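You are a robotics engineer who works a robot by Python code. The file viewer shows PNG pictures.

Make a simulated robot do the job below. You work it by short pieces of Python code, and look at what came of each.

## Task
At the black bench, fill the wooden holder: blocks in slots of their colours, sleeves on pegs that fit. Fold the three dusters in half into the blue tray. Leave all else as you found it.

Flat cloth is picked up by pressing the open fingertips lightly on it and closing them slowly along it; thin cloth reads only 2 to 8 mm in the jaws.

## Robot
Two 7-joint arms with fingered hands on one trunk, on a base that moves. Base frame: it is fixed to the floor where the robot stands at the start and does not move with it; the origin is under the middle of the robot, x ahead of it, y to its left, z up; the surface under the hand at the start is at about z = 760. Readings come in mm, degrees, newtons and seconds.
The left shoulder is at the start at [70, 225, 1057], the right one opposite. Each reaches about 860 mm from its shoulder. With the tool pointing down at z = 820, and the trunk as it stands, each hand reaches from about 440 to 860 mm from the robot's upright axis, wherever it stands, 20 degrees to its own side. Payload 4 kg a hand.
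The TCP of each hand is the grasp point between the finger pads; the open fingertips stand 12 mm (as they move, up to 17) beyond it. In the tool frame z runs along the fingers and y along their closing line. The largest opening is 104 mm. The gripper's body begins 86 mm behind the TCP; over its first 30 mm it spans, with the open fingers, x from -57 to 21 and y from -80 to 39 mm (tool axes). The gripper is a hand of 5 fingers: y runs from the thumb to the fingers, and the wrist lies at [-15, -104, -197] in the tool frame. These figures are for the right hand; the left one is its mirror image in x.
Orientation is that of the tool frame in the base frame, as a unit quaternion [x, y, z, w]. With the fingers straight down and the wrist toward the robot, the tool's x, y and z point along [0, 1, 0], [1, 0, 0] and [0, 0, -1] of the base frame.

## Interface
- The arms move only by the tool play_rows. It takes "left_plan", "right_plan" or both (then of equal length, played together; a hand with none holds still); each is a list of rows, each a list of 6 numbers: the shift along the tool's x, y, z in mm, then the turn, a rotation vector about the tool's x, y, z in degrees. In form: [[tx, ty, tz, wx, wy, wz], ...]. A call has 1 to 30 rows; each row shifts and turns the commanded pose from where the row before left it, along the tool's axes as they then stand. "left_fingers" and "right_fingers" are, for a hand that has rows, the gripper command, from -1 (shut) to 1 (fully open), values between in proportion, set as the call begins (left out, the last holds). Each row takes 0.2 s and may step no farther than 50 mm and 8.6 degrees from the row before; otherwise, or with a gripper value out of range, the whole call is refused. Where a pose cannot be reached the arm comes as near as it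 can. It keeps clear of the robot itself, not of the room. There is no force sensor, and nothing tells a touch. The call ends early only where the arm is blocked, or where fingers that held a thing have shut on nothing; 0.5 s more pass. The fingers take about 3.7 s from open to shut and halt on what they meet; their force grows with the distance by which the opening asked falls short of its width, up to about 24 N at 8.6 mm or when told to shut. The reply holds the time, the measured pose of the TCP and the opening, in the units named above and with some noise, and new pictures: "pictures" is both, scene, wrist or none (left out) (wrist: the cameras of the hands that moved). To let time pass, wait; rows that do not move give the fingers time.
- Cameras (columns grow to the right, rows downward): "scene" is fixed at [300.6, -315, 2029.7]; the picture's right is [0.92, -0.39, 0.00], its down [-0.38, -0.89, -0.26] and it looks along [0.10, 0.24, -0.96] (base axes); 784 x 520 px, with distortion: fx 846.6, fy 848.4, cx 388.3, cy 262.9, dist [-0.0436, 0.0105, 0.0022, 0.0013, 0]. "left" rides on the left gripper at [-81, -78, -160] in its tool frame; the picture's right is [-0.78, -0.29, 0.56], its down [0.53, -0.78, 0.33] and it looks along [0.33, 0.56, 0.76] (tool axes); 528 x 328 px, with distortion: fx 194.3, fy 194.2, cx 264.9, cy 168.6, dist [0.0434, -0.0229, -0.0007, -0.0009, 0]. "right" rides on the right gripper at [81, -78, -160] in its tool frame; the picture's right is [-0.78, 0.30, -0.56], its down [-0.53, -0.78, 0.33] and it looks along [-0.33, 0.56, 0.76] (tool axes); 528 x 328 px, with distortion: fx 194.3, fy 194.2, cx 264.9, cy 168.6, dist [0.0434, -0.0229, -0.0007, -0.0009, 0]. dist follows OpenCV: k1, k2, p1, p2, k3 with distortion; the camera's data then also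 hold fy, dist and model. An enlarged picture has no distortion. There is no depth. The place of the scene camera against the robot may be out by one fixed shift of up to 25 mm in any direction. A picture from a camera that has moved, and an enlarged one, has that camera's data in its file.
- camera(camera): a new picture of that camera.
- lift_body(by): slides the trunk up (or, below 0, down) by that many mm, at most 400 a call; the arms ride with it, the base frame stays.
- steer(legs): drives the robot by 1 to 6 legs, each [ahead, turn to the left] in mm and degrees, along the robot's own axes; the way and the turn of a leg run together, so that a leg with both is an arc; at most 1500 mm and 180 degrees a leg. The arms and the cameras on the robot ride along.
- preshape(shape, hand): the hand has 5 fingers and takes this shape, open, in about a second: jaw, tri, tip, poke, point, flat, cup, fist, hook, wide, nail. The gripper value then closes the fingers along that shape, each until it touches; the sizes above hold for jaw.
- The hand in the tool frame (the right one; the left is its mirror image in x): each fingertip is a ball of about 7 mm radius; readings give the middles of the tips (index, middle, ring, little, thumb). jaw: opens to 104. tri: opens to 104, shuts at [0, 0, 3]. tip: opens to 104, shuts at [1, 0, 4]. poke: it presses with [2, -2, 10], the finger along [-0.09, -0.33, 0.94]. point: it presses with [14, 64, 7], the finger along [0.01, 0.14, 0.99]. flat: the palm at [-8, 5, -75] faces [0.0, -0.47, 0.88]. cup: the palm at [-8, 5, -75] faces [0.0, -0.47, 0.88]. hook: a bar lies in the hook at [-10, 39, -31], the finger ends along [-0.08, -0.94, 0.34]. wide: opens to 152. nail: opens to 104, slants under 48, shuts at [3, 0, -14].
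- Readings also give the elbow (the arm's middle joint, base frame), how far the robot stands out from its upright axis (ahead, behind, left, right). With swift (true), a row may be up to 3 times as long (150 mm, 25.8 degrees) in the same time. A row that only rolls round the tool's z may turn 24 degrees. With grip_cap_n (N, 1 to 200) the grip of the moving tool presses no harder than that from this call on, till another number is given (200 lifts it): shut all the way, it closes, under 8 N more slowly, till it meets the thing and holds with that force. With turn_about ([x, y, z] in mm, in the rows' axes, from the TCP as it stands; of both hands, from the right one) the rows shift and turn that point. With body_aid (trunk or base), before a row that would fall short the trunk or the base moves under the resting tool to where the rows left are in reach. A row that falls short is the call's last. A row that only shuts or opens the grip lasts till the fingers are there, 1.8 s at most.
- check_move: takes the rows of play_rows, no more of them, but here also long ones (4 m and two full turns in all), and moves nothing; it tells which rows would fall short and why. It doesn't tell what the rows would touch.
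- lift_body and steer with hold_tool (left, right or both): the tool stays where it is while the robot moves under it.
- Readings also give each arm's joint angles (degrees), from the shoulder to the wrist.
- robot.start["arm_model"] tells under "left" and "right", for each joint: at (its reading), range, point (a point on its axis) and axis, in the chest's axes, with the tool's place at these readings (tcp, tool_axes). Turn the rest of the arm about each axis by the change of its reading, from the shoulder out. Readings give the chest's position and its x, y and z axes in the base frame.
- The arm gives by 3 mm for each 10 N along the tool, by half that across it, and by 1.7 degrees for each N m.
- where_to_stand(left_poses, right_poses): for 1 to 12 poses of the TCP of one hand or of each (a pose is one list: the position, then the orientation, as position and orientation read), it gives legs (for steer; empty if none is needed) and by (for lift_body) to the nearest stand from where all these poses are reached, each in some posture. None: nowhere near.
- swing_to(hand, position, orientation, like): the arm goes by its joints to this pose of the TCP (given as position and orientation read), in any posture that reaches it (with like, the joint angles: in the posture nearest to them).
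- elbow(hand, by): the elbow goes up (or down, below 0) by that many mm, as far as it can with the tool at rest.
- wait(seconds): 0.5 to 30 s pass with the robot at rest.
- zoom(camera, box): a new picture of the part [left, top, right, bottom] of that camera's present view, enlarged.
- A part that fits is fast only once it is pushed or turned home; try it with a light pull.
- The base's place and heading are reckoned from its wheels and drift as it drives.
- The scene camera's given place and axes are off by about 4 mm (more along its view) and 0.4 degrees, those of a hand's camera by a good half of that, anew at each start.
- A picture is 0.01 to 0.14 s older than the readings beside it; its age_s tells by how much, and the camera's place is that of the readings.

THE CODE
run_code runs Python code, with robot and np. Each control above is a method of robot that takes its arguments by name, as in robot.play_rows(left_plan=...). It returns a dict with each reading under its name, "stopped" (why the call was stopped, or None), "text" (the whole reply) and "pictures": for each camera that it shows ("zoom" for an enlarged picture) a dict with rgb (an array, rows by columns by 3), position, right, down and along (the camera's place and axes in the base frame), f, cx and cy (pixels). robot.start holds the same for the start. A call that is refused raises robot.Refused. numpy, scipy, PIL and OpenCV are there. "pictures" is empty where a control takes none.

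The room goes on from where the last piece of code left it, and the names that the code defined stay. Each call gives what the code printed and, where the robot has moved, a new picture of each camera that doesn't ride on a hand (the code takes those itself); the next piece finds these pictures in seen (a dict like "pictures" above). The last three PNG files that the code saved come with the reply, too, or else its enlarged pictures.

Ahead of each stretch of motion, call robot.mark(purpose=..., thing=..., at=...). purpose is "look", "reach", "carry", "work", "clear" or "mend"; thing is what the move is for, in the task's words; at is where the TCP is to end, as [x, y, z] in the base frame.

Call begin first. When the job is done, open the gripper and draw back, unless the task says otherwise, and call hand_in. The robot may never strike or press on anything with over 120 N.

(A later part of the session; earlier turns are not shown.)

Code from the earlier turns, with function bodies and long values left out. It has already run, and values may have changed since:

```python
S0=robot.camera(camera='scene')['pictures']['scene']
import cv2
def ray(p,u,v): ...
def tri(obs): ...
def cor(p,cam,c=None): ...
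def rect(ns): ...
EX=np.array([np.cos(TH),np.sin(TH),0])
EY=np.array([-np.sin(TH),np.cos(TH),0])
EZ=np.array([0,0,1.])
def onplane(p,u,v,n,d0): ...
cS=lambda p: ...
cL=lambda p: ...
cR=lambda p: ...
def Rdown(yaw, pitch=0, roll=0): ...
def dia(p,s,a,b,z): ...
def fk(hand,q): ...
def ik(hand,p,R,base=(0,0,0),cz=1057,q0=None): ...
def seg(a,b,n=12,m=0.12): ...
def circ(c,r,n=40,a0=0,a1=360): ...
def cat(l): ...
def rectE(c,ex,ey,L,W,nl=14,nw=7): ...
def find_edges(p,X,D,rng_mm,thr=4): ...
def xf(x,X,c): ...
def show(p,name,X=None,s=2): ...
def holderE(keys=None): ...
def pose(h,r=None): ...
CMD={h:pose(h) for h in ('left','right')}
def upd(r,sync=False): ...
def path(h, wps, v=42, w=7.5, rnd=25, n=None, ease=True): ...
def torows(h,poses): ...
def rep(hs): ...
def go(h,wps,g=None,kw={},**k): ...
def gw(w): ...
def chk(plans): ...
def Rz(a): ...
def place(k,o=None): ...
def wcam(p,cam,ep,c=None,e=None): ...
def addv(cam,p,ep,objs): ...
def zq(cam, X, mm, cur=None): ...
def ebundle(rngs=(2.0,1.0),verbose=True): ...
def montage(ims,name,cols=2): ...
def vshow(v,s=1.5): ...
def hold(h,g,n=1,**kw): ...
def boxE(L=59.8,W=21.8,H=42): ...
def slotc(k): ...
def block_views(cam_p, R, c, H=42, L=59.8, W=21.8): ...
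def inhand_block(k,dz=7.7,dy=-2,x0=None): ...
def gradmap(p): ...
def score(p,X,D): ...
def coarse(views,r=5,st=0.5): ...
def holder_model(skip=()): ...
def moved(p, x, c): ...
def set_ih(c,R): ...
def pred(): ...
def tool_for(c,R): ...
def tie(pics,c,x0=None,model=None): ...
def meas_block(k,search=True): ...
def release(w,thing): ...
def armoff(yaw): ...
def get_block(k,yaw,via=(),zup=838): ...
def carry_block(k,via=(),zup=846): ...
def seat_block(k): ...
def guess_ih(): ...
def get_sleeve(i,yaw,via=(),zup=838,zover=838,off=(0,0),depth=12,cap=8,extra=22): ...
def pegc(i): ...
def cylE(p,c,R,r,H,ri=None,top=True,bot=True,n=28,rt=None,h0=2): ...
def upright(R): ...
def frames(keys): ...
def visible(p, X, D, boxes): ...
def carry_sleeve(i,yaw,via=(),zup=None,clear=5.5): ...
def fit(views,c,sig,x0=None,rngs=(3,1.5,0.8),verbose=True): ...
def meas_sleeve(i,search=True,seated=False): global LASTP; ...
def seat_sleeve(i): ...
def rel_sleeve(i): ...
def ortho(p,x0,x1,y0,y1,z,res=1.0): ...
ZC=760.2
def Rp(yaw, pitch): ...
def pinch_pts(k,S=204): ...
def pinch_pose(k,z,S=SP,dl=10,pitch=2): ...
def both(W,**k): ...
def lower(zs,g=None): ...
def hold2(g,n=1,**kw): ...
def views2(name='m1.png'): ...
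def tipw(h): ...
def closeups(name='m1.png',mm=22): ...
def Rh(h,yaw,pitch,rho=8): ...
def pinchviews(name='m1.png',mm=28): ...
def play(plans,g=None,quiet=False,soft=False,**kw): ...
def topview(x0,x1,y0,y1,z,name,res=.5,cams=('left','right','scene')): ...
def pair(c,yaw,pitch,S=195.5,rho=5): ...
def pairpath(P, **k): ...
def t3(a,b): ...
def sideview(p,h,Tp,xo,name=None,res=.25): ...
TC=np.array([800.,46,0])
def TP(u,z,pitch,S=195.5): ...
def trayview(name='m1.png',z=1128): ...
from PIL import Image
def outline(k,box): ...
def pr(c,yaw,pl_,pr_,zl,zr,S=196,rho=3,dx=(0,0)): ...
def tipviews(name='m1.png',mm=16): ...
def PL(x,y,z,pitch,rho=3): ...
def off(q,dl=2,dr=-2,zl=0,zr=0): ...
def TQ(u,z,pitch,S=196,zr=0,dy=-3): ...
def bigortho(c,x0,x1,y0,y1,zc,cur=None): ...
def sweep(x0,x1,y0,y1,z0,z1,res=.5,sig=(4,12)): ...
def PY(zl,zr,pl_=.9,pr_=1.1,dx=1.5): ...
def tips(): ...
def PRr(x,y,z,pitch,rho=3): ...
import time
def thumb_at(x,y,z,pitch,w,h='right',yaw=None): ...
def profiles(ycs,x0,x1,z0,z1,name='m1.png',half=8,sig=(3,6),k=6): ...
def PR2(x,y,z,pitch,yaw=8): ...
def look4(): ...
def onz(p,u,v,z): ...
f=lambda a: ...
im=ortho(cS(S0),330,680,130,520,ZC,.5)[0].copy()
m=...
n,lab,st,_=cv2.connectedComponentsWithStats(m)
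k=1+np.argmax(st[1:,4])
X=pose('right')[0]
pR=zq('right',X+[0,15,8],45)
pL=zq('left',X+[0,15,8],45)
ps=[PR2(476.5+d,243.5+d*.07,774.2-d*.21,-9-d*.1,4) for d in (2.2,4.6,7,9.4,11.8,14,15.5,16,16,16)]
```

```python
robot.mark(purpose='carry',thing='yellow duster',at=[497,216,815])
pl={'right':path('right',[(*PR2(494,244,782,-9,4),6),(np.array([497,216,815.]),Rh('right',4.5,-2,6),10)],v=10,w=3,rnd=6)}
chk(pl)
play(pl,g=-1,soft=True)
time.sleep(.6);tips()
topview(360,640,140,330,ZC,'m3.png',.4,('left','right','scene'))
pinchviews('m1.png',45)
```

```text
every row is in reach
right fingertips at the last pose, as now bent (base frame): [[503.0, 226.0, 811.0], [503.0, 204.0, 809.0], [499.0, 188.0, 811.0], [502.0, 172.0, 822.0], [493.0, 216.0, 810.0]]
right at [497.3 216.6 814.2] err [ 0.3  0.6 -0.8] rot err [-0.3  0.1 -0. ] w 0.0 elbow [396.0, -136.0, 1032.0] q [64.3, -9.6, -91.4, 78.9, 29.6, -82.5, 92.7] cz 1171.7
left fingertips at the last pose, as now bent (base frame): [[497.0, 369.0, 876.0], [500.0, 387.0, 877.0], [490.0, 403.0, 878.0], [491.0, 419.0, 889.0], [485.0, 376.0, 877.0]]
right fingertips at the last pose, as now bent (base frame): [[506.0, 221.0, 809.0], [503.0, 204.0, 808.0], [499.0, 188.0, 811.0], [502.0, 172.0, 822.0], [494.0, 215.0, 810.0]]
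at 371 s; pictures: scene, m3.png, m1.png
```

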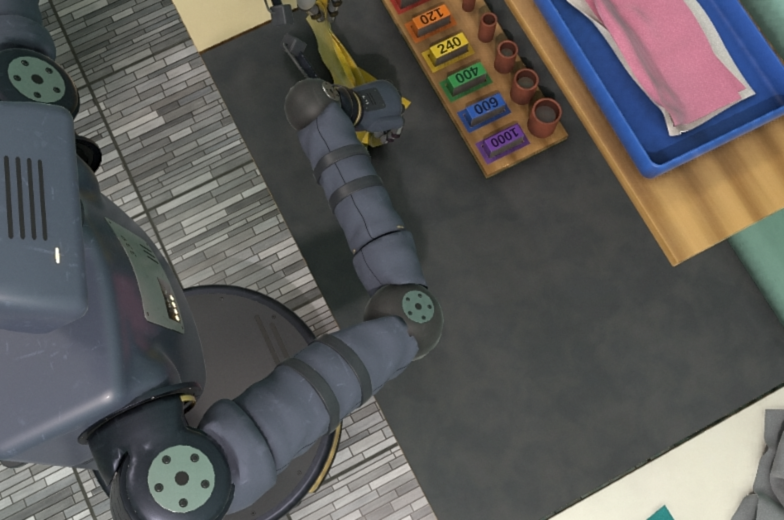

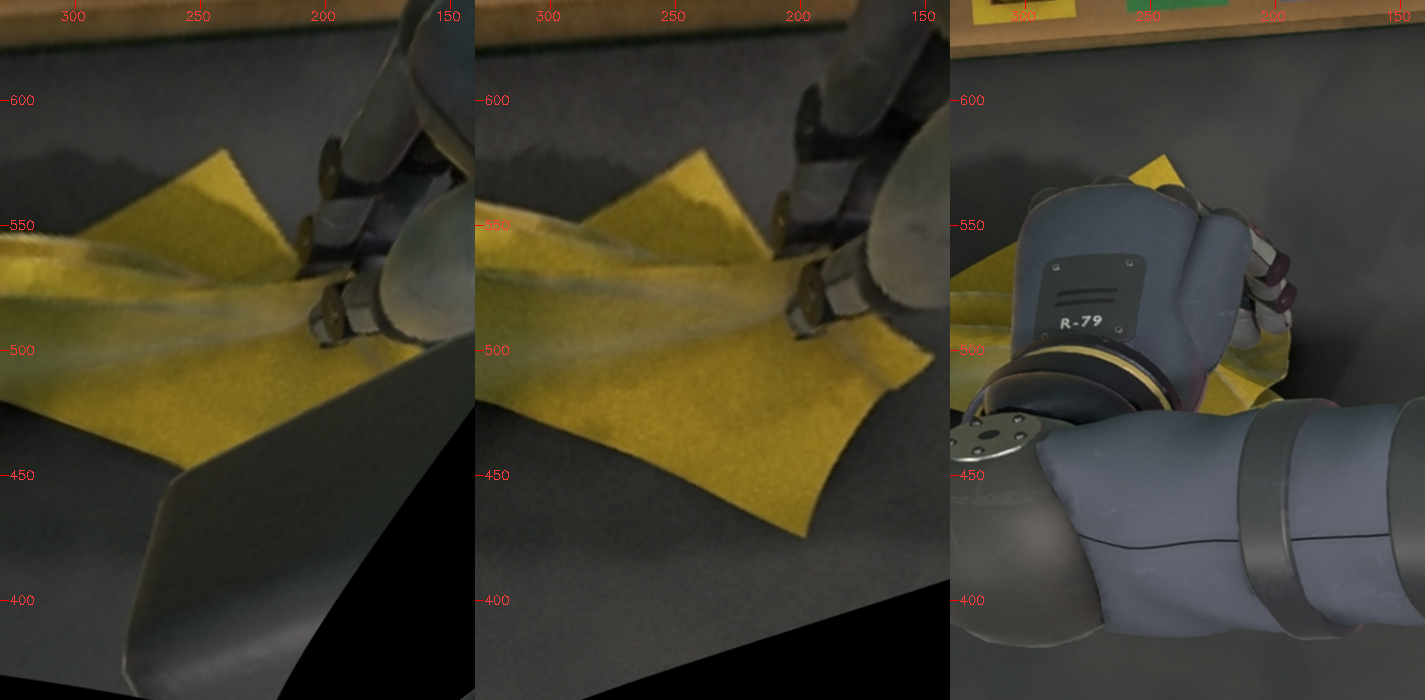

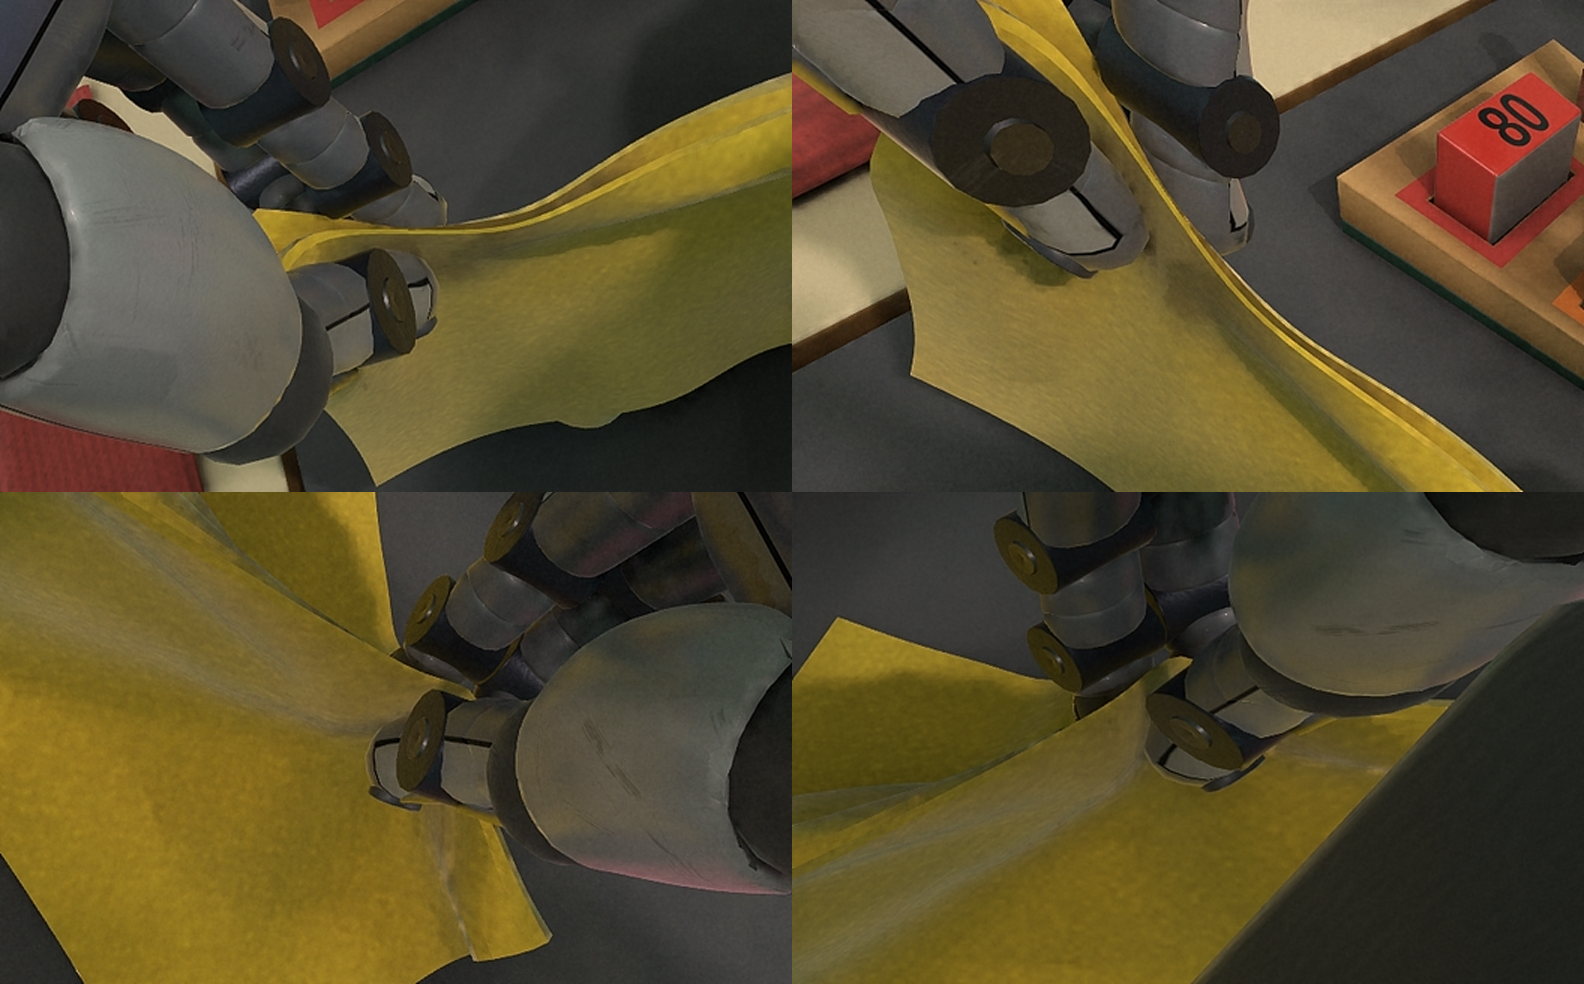

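```python
robot.mark(purpose='carry',thing='yellow duster',at=[509,193,905])
CMD['left']=pose('left') if np.linalg.norm(CMD['left'][0]-pose('left')[0])>3 else CMD['left']
q1=pair([501,282,905],5,2,179,7.5)
mid={'left':(np.array([493.5,374,888.]),Rh('left',5,2,6.5)),'right':(np.array([503,199,858.]),Rh('right',5,0,7))}
pl=pairpath([(mid,None),(q1,None)],v=14,rnd=1.5)
print([round(float(np.linalg.norm(a[0]-b[0]))) for a,b in zip(pl['left'],pl['right'])])
chk(pl)
play(pl,g={'left':-1,'right':-1},soft=True)
time.sleep(1);views2('m1.png')
p=zq('scene',np.array([500,240,840.]),110);show(p,'m2.png',None,1.5);
```

```text
[172, 173, 174, 176, 177, 178, 178, 179, 179]
every row is in reach
left fingertips at the last pose, as now bent (base frame): [[497.0, 365.0, 902.0], [499.0, 382.0, 901.0], [490.0, 399.0, 901.0], [490.0, 415.0, 911.0], [484.0, 372.0, 902.0]]
right fingertips at the last pose, as now bent (base frame): [[518.0, 198.0, 900.0], [516.0, 181.0, 898.0], [512.0, 165.0, 901.0], [514.0, 149.0, 911.0], [506.0, 192.0, 900.0]]
left at [493.4 368.8 905.1] err [ 0.2 -2.4  0.1] rot err [-0.3 -0.  -0.1] w 0.0 elbow [113.0, 553.0, 1146.0] q [46.4, 84.7, -59.2, 121.4, 55.6, -47.8, 52.2] cz 1171.0
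right at [508.4 195.5 904.6] err [-0.4  2.7 -0.4] rot err [0.  0.  0.2] w 0.0 elbow [420.0, -165.0, 1073.0] q [72.4, -4.3, -86.4, 91.2, 33.3, -89.1, 92.7] cz 1171.0
at 374 s; pictures: scene, m1.png, m2.png
```

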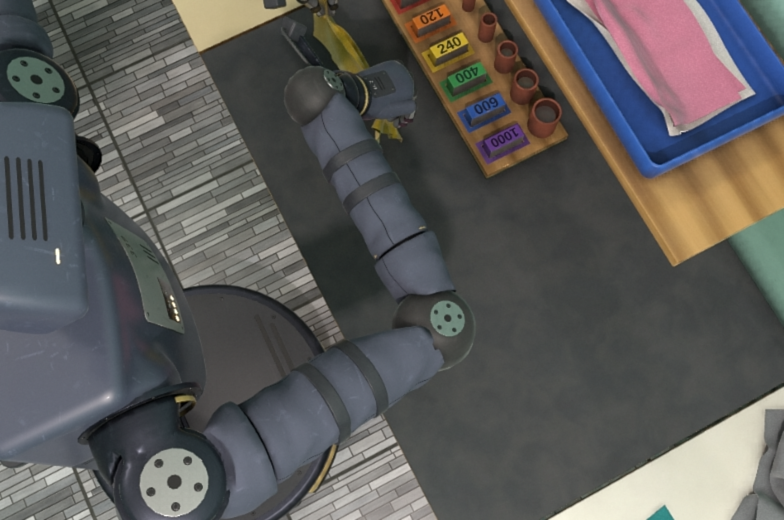

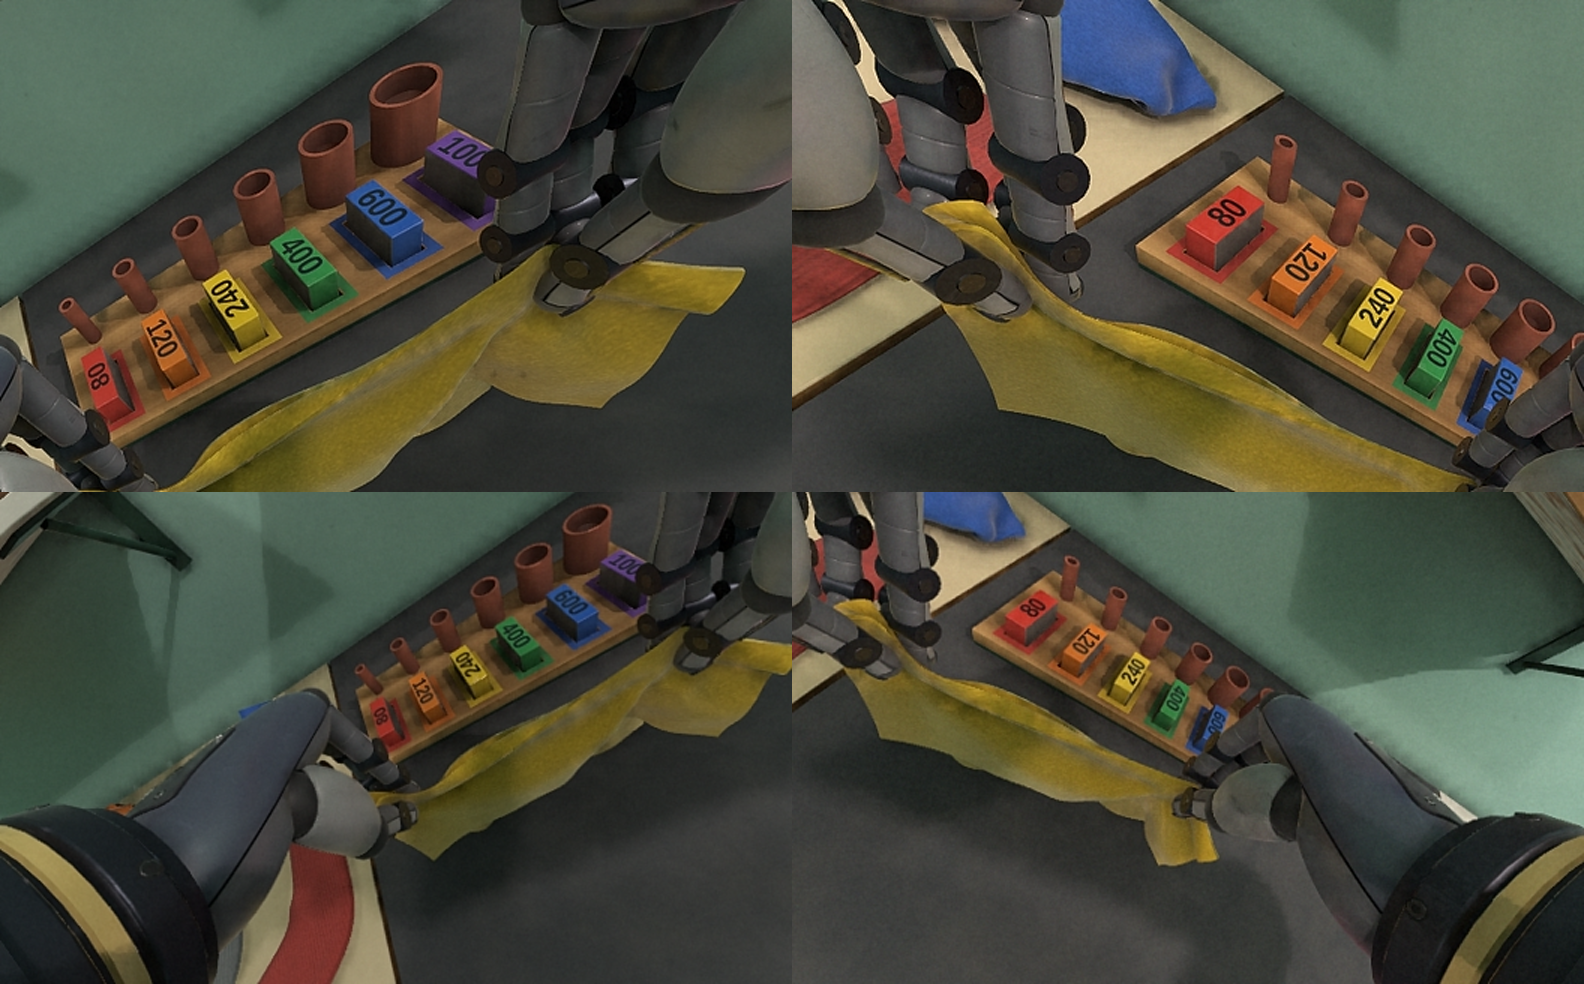

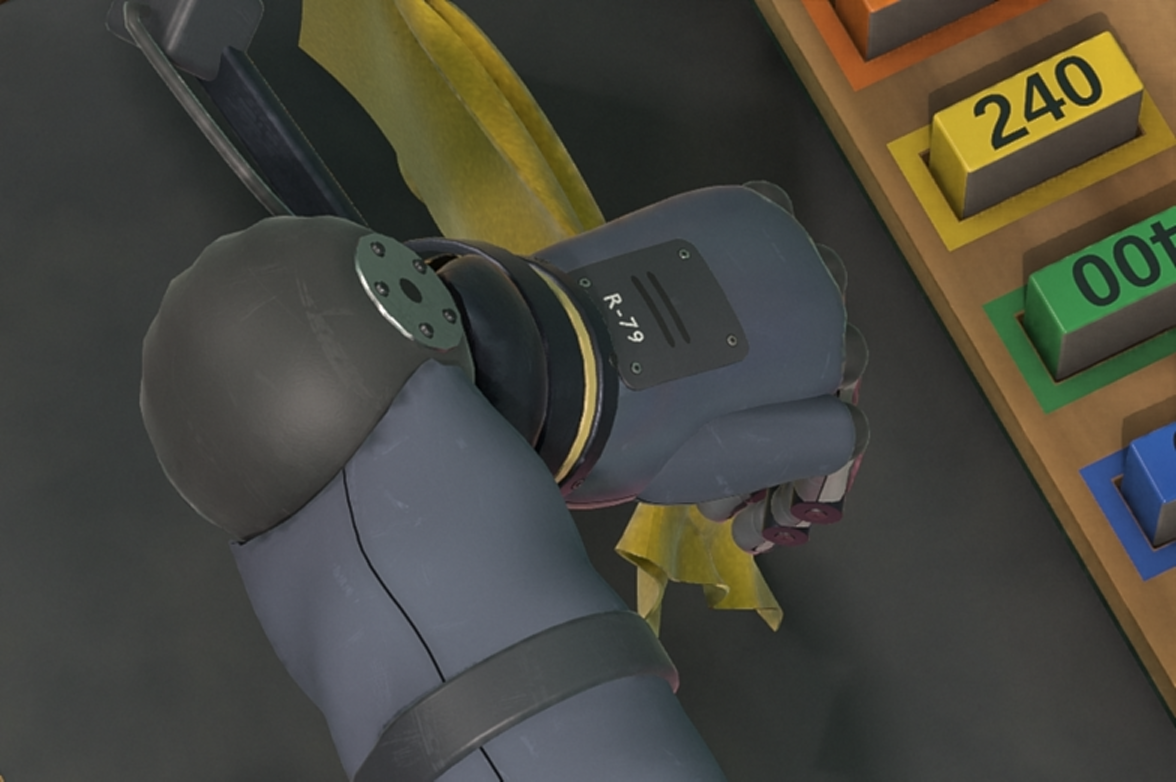

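```python
robot.mark(purpose='carry',thing='yellow duster',at=[548,-55,1010])
SS,RHO=171,8.5
pl=pairpath([(pair([503,268,918],5,3,SS,8),12),(pair([540,30,1010],4.4,18,SS,RHO),None)],v=32,rnd=1.2)
print(len(pl['left']),[round(float(np.linalg.norm(a[0]-b[0]))) for a,b in zip(pl['left'],pl['right'])])
r=chk(pl)
if 'every row is in reach' in r['text']:
    play(pl,g={'left':-1,'right':-1},soft=True)
    time.sleep(1.5);views2('m1.png')
    pS=zq('scene',np.array([540,10,950.]),120);show(pS,'m2.png',None,1.5);
```

```text
12 [178, 175, 172, 171, 171, 171, 171, 171, 171, 171, 171, 171]
every row is in reach
left fingertips at the last pose, as now bent (base frame): [[538.0, 109.0, 1008.0], [540.0, 127.0, 1009.0], [532.0, 143.0, 1006.0], [529.0, 160.0, 1016.0], [526.0, 116.0, 1005.0]]
right fingertips at the last pose, as now bent (base frame): [[557.0, -50.0, 1008.0], [555.0, -67.0, 1004.0], [551.0, -82.0, 1005.0], [550.0, -99.0, 1015.0], [546.0, -55.0, 1004.0]]
left at [ 533.4  114.5 1010.7] err [-0.  -0.7  0.7] rot err [-0.2 -0.   0.4] w 0.0 elbow [319.0, 436.0, 1065.0] q [64.5, 40.4, -64.7, 132.7, 26.4, -92.5, 79.1] cz 1170.9
right at [ 547.2  -55.1 1009.5] err [ 0.6  0.1 -0.5] rot err [-0.2  0.1 -0. ] w 0.0 elbow [374.0, -418.0, 1121.0] q [78.0, 42.0, -79.2, 130.6, 30.9, -84.6, 86.2] cz 1170.9
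at 377 s; pictures: scene, m1.png, m2.png
```

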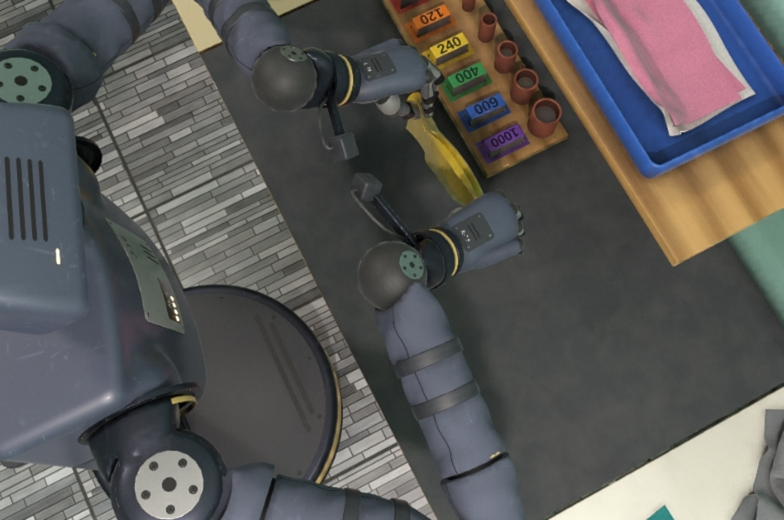

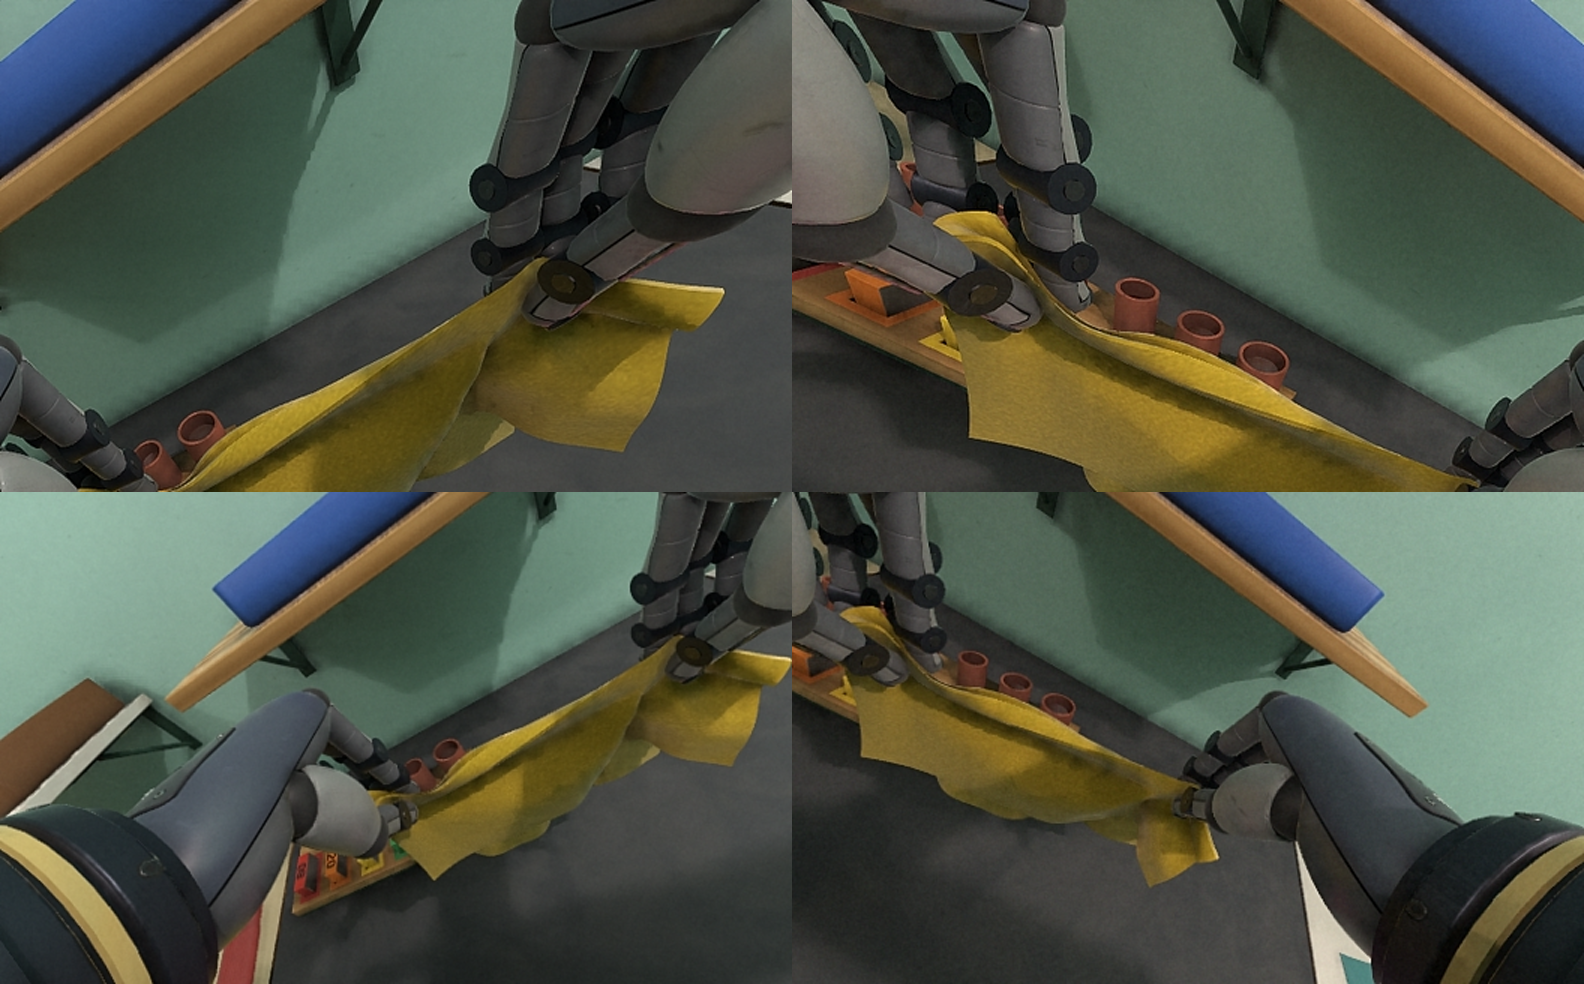

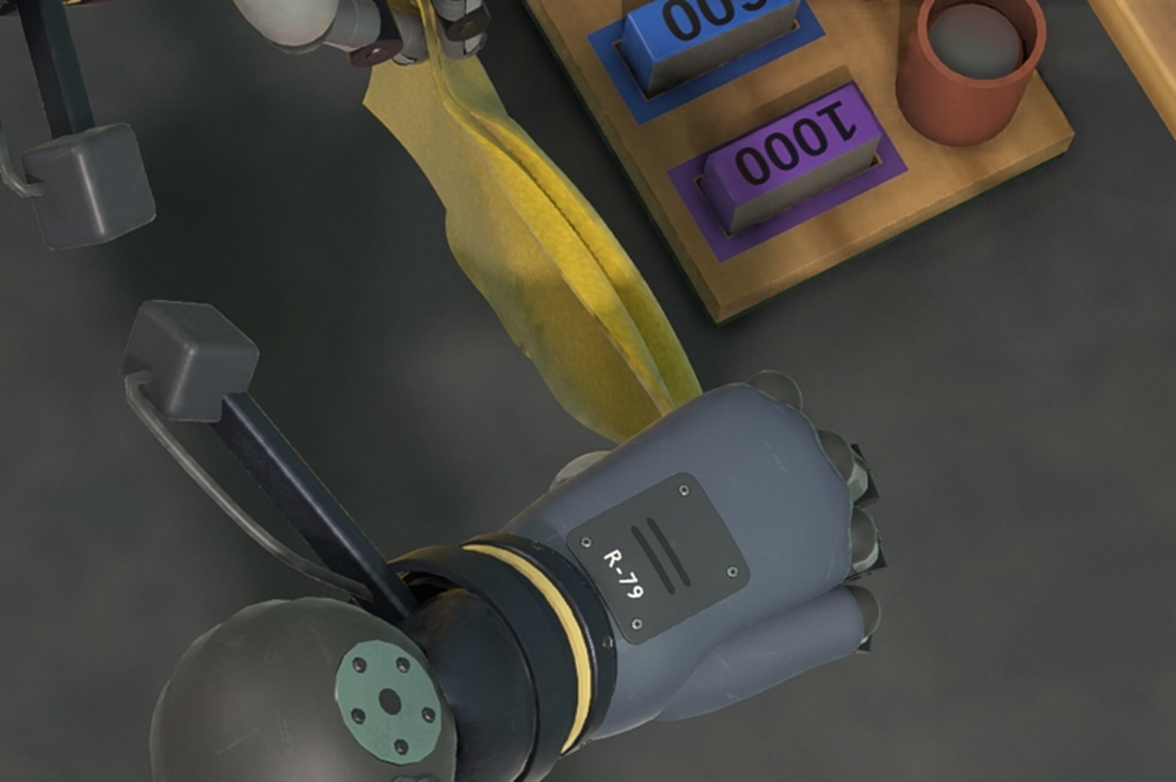

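```python
X=np.array([545,-45,930.])
pL=zq('left',X,70);pR=zq('right',X,70)
X2=np.array([532,100,930.])
pL2=zq('left',X2,70);pR2=zq('right',X2,70)
montage([np.clip((show(p,None,None,1.5)/255.)**.65*255,0,255).astype(np.uint8) for p in (pL,pR,pL2,pR2)],'m1.png')
```

```text
at 377 s; pictures: m1.png
```

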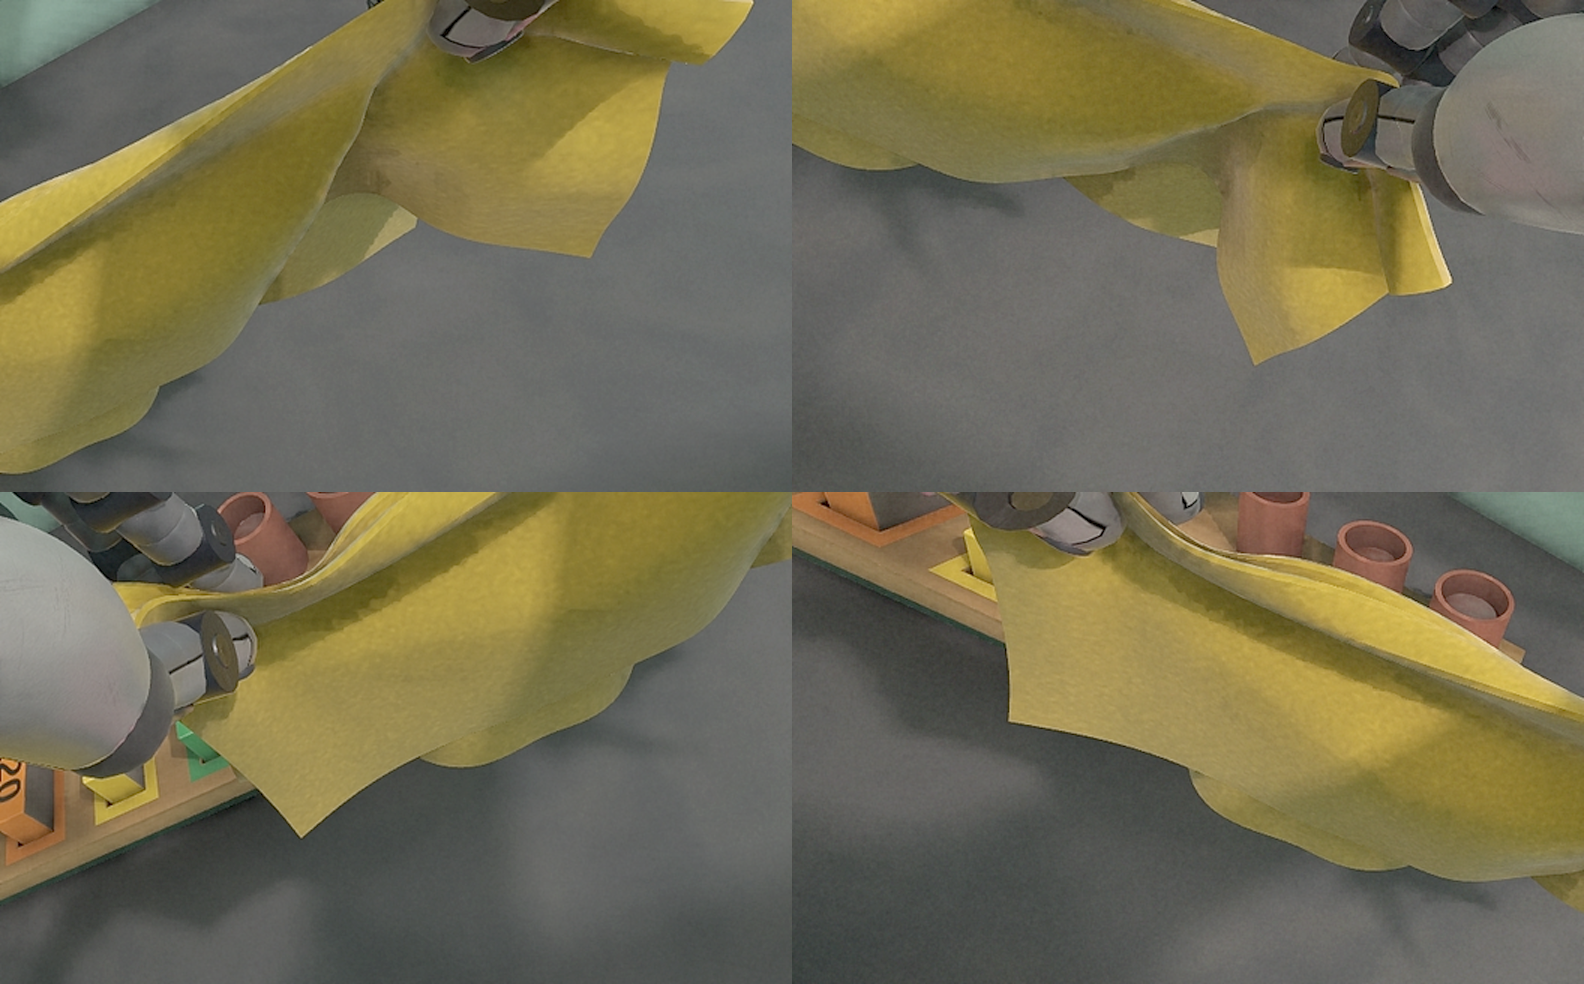

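```python
f=lambda a:(a+.5)/1.5-.5
def t2(pl_,a,pr_,b): return tri([(cL(pl_),f(a[0]),f(a[1])),(cR(pr_),f(b[0]),f(b[1]))])
print('near right corner',t2(pL,(591,257),pR,(1255-792,365)))
print('near left corner',t2(pL2,(301,838-492),pR2,(1009-792,721-492)))
print('ridge tip',t2(pL,(752,2),pR,(1451-792,283)))
def curve(pl_,A,pr_,B):
    B=np.array(B,float);Bs=np.concatenate([np.linspace(B[i],B[i+1],12,endpoint=False) for i in range(len(B)-1)])
    for a in A:
        rs=[t2(pl_,a,pr_,b) for b in Bs];k=int(np.argmin([r[1][0] for r in rs]));print('  ',a,Bs[k].round(0),rs[k][0].round(0),rs[k][1])
print('far hem right')
curve(pL,[(265,303),(310,291),(350,271),(385,247),(415,227)],pR,[(270,180),(300,205),(340,225),(385,238),(425,247)])
print('near hem right')
curve(pL,[(200,368),(235,338),(262,300),(300,240),(335,200),(375,193),(420,222),(470,242),(530,251)],pR,[(130,165),(180,182),(230,182),(290,178),(340,170),(390,165),(420,178),(428,210),(425,255),(435,305),(463,365)])
print('far hem mid')
curve(pL2,[(430,270),(470,274),(520,255),(570,232),(610,212),(632,178)],pR2,[(397,278),(405,300),(430,320),(480,343),(530,367),(570,378),(615,375)])
print('near hem mid')
curve(pL2,[(360,298),(420,265),(480,238),(560,205),(635,171),(700,135)],pR2,[(217,229),(300,243),(397,277),(460,305),(540,343),(620,374),(670,389),(720,388)])
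```

```text
near right corner (array([534.7, -82.6, 910.4]), [0.1, 0.1])
near left corner (array([526.4, 143.5, 904.4]), [0.2, 0.2])
ridge tip (array([532.2, -96.3, 992.2]), [0.6, 0.6])
far hem right
   (265, 303) [280. 188.] [563. -11. 898.] [0.1, 0.1]
   (310, 291) [323. 217.] [569. -28. 887.] [0.0, 0.0]
   (350, 271) [300. 205.] [525. -16. 961.] [0.0, 0.0]
   (385, 247) [280. 188.] [ 503.  -10. 1002.] [0.0, 0.0]
   (415, 227) [270. 180.] [ 492.   -8. 1022.] [0.1, 0.1]
near hem right
   (200, 368) [130. 165.] [527.  23. 938.] [0.0, 0.0]
   (235, 338) [209. 182.] [545.   7. 916.] [0.0, 0.0]
   (262, 300) [270. 179.] [555.  -7. 914.] [0.1, 0.1]
   (300, 240) [348. 169.] [565. -25. 923.] [0.0, 0.0]
   (335, 200) [390. 165.] [560. -33. 943.] [0.2, 0.2]
   (375, 193) [369. 167.] [528. -24. 983.] [0.0, 0.0]
   (420, 222) [275. 179.] [ 492.   -8. 1023.] [0.1, 0.1]
   (470, 242) [155. 174.] [ 468.    3. 1053.] [0.0, 0.0]
   (530, 251) [447. 330.] [544. -75. 907.] [0.2, 0.2]
far hem mid
   (430, 270) [611. 375.] [-284. -227. 2509.] [0.0, 0.0]
   (470, 274) [447. 328.] [553.  94. 860.] [0.0, 0.0]
   (520, 255) [497. 351.] [555.  76. 857.] [0.0, 0.0]
   (570, 232) [492. 349.] [519.  56. 932.] [0.0, 0.0]
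   (610, 212) [459. 333.] [493.  46. 988.] [0.0, 0.0]
   (632, 178) [401. 289.] [ 474.   42. 1031.] [0.0, 0.0]
near hem mid
   (360, 298) [300. 243.] [525. 116. 924.] [0.0, 0.0]
   (420, 265) [381. 271.] [530.  97. 921.] [0.0, 0.0]
   (480, 238) [373. 268.] [500.  71. 981.] [0.0, 0.0]
   (560, 205) [316. 249.] [ 472.   52. 1035.] [0.0, 0.0]
   (635, 171) [308. 246.] [ 463.   43. 1054.] [0.0, 0.0]
   (700, 135) [397. 277.] [ 466.   35. 1051.] [0.0, 0.0]
at 377 s; pictures: none, as the robot has not moved
```

```python
P0=np.array([511,195.5,900.])
for z in (770,780,790,800,810,820):
    q=onz(cS(p),f(778),f(630),z);print(z,(q-P0).round(0),round(np.linalg.norm(q-P0)))
for nm,uv in (('ridge',(615,548)),('a',(665,580)),('b',(705,585)),('c',(715,608)),('d',(755,610))):
    print(nm,[(onz(cS(p),f(uv[0]),f(uv[1]),z)-P0).round(0).tolist() for z in (890,870,850,830)])
# hems against assumed hanging planes
def onx(pp,u,v,x):
    o,d=ray(pp,u,v);return o+d*(x-o[0])/d[0]
for uv in ((310,291),(385,247),(415,227)): print('far',uv,[onx(cL(pL),f(uv[0]),f(uv[1]),x).round(0).tolist() for x in (545,555,565)])
for uv in ((470,274),(570,232)): print('farmid',uv,[onx(cL(pL2),f(uv[0]),f(uv[1]),x).round(0).tolist() for x in (525,535,545)])
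# near hem in the middle: scene silhouette against the left camera
A=[(447,212),(452,255),(490,305),(530,358),(560,405),(610,440)]
B=np.array([(420,265),(480,238),(560,205),(635,171),(700,135),(745,85),(775,30)],float);Bs=np.concatenate([np.linspace(B[i],B[i+1],15,endpoint=False) for i in range(len(B)-1)])
C=np.array([(420,265),(440,273),(470,274),(520,255),(570,232),(610,212),(632,178)],float);Cs=np.concatenate([np.linspace(C[i],C[i+1],15,endpoint=False) for i in range(len(C)-1)])
for a in A:
    for nm,Q in (('near',Bs),('far',Cs)):
        rs=[tri([(cS(pS),f(a[0]),f(a[1])),(cL(pL2),f(b[0]),f(b[1]))]) for b in Q];k=int(np.argmin([r[1][0] for r in rs]));print(a,nm,Q[k].round(0),rs[k][0].round(0),rs[k][1])
Image.fromarray(np.clip((show(zq('scene',np.array([532,35,930.]),55),None,None,1.5)/255.)**.7*255,0,255).astype(np.uint8)).save('m2.png')
```

```text
770 [  24.  -14. -130.] 133
780 [  22.  -18. -120.] 123
790 [  20.  -22. -110.] 114
800 [  18.  -26. -100.] 105
810 [ 16. -30. -90.] 96
820 [ 14. -34. -80.] 88
ridge [[-30.0, -23.0, -10.0], [-26.0, -14.0, -30.0], [-23.0, -6.0, -50.0], [-20.0, 3.0, -70.0]]
a [[-21.0, -37.0, -10.0], [-18.0, -28.0, -30.0], [-14.0, -20.0, -50.0], [-11.0, -12.0, -70.0]]
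b [[-12.0, -42.0, -10.0], [-8.0, -34.0, -30.0], [-5.0, -26.0, -50.0], [-1.0, -17.0, -70.0]]
c [[-12.0, -50.0, -10.0], [-8.0, -41.0, -30.0], [-5.0, -33.0, -50.0], [-1.0, -25.0, -70.0]]
d [[-2.0, -54.0, -10.0], [2.0, -46.0, -30.0], [5.0, -38.0, -50.0], [9.0, -30.0, -70.0]]
far (310, 291) [[545.0, -16.0, 926.0], [555.0, -21.0, 909.0], [565.0, -26.0, 893.0]]
far (385, 247) [[545.0, -37.0, 934.0], [555.0, -44.0, 918.0], [565.0, -50.0, 902.0]]
far (415, 227) [[545.0, -45.0, 938.0], [555.0, -52.0, 923.0], [565.0, -59.0, 907.0]]
farmid (470, 274) [[525.0, 85.0, 916.0], [535.0, 89.0, 896.0], [545.0, 92.0, 875.0]]
farmid (570, 232) [[525.0, 56.0, 921.0], [535.0, 57.0, 901.0], [545.0, 57.0, 881.0]]
(447, 212) near [432. 260.] [531.  94. 919.] [0.1, 0.1]
(447, 212) far [429. 269.] [533.  97. 912.] [0.0, 0.0]
(452, 255) near [491. 234.] [523.  74. 937.] [0.2, 0.2]
(452, 255) far [480. 270.] [529.  83. 909.] [0.0, 0.0]
(490, 305) near [555. 207.] [529.  57. 928.] [0.1, 0.1]
(490, 305) far [537. 247.] [536.  67. 897.] [0.1, 0.1]
(530, 358) near [620. 178.] [535.  38. 919.] [0.1, 0.1]
(530, 358) far [599. 217.] [541.  47. 890.] [0.1, 0.1]
(560, 405) near [687. 142.] [537.  19. 922.] [0.1, 0.1]
(560, 405) far [629. 183.] [548.  33. 886.] [3.8, 3.8]
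(610, 440) near [718. 115.] [550.   7. 907.] [0.0, 0.0]
(610, 440) far [628. 185.] [569.  30. 842.] [5.8, 5.8]
at 377 s; pictures: m2.png
```

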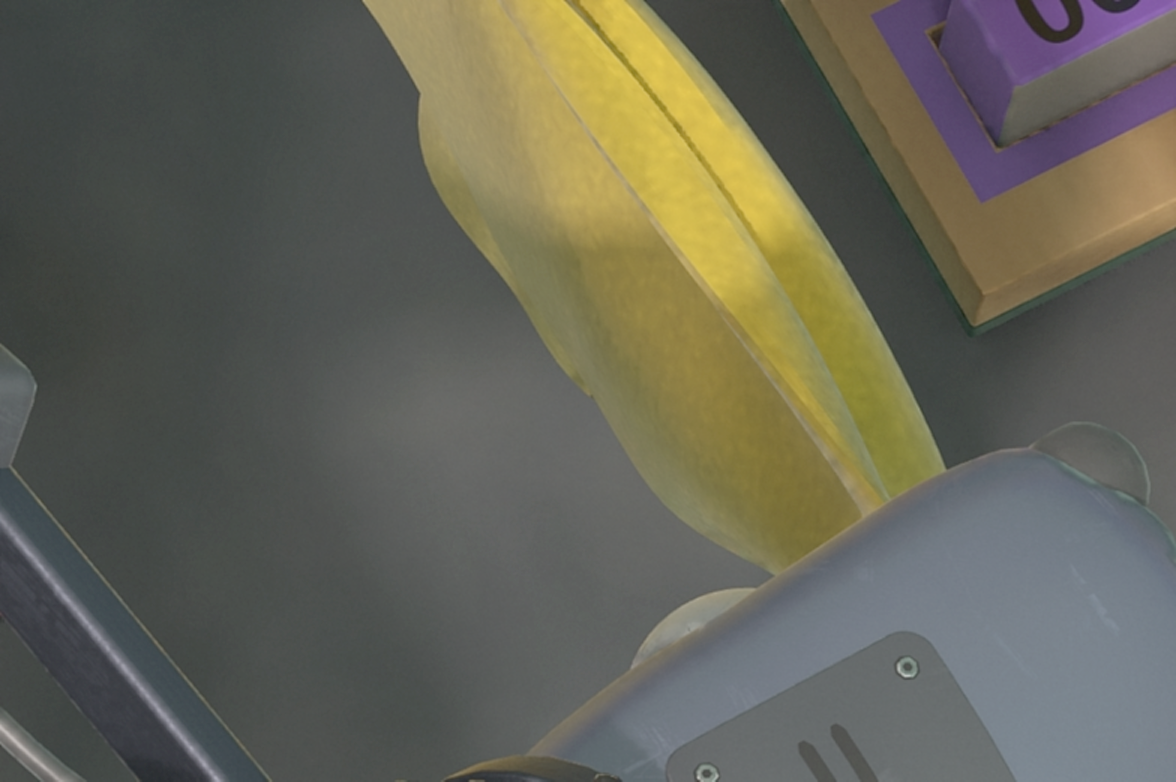

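```python
def TY(u,z,pitch,S=171,dy=7,zr=0,rho=8.5):
    q=off(pair(TC+EX*(u-802)+EZ*z,4.4,pitch,S,rho),zr=zr);return {h:(q[h][0]+EY*dy,q[h][1]) for h in q}
print(TC,EX,EY,TY(880,1260,28)['left'][0],TY(880,1260,28)['right'][0])
robot.mark(purpose='carry',thing='yellow duster',at=TY(800,1300,26)['right'][0].round().tolist())
before={h:CMD[h] for h in CMD}
upd(robot.lift_body(by=100));rep({'left':0,'right':0}) if False else None
for h in('left','right'): print(h,pose(h)[0],before[h][0]);CMD[h]=pose(h)
pl=pairpath([(TY(588,1280,21),None),(TY(640,1302,23),25),(TY(800,1302,26),None)],v=36,rnd=1.2)
print(len(pl['left']),[round(float(np.linalg.norm(a[0]-b[0]))) for a,b in zip(pl['left'],pl['right'])])
print([(int(a[0]@EX),int(a[0][2])) for a in pl['right']])
r=chk(pl)
```

```text
[800.  46.   0.] [1.  0.1 0. ] [-0.1  1.   0. ] [ 872.7  144.4 1260. ] [ 881.8  -26.4 1260. ]
left [ 533.6  115.5 1109.4] [ 533.4  115.2 1010. ]
right [ 547.6  -54.8 1108.2] [ 546.6  -55.2 1010. ]
14 [171, 171, 171, 171, 171, 171, 171, 171, 171, 171, 171, 171, 171, 171]
[(544, 1119), (550, 1143), (559, 1176), (567, 1210), (576, 1243), (588, 1269), (606, 1287), (629, 1296), (658, 1300), (691, 1302), (726, 1302), (760, 1302), (785, 1302), (797, 1302)]
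every row is in reach
left fingertips at the last pose, as now bent (base frame): [[797.0, 130.0, 1302.0], [799.0, 148.0, 1303.0], [791.0, 164.0, 1299.0], [787.0, 181.0, 1309.0], [785.0, 137.0, 1298.0]]
right fingertips at the last pose, as now bent (base frame): [[812.0, -28.0, 1303.0], [810.0, -44.0, 1299.0], [806.0, -60.0, 1299.0], [804.0, -77.0, 1308.0], [801.0, -33.0, 1298.0]]
at 379 s; pictures: scene
```

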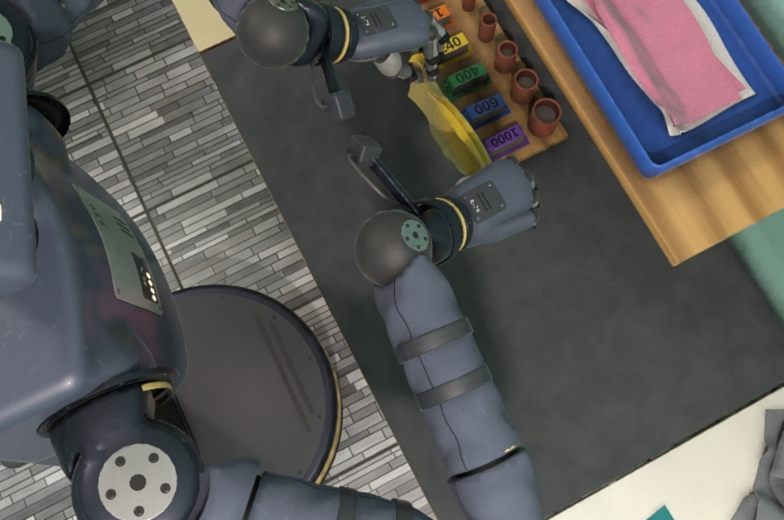

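```python
play(pl,g={'left':-1,'right':-1},soft=True)
time.sleep(1.2);views2('m1.png')
trayview('m3.png',1127);
```

```text
left at [ 792.4  136.4 1303.5] err [-0.5 -1.8  1.5] rot err [ 0.1  0.1 -0.3] w 0.0 elbow [399.0, 335.0, 1278.0] q [89.6, 19.6, -56.7, 68.8, 39.1, -68.2, 44.1] cz 1269.4
right at [ 801.7  -32.8 1303.3] err [-0.3 -0.2  1.3] rot err [0.2 0.2 0.2] w 0.0 elbow [429.0, -300.0, 1315.0] q [97.1, 19.3, -71.0, 66.3, 48.4, -61.3, 49.6] cz 1269.4
at 384 s; pictures: scene, m1.png, m3.png
```

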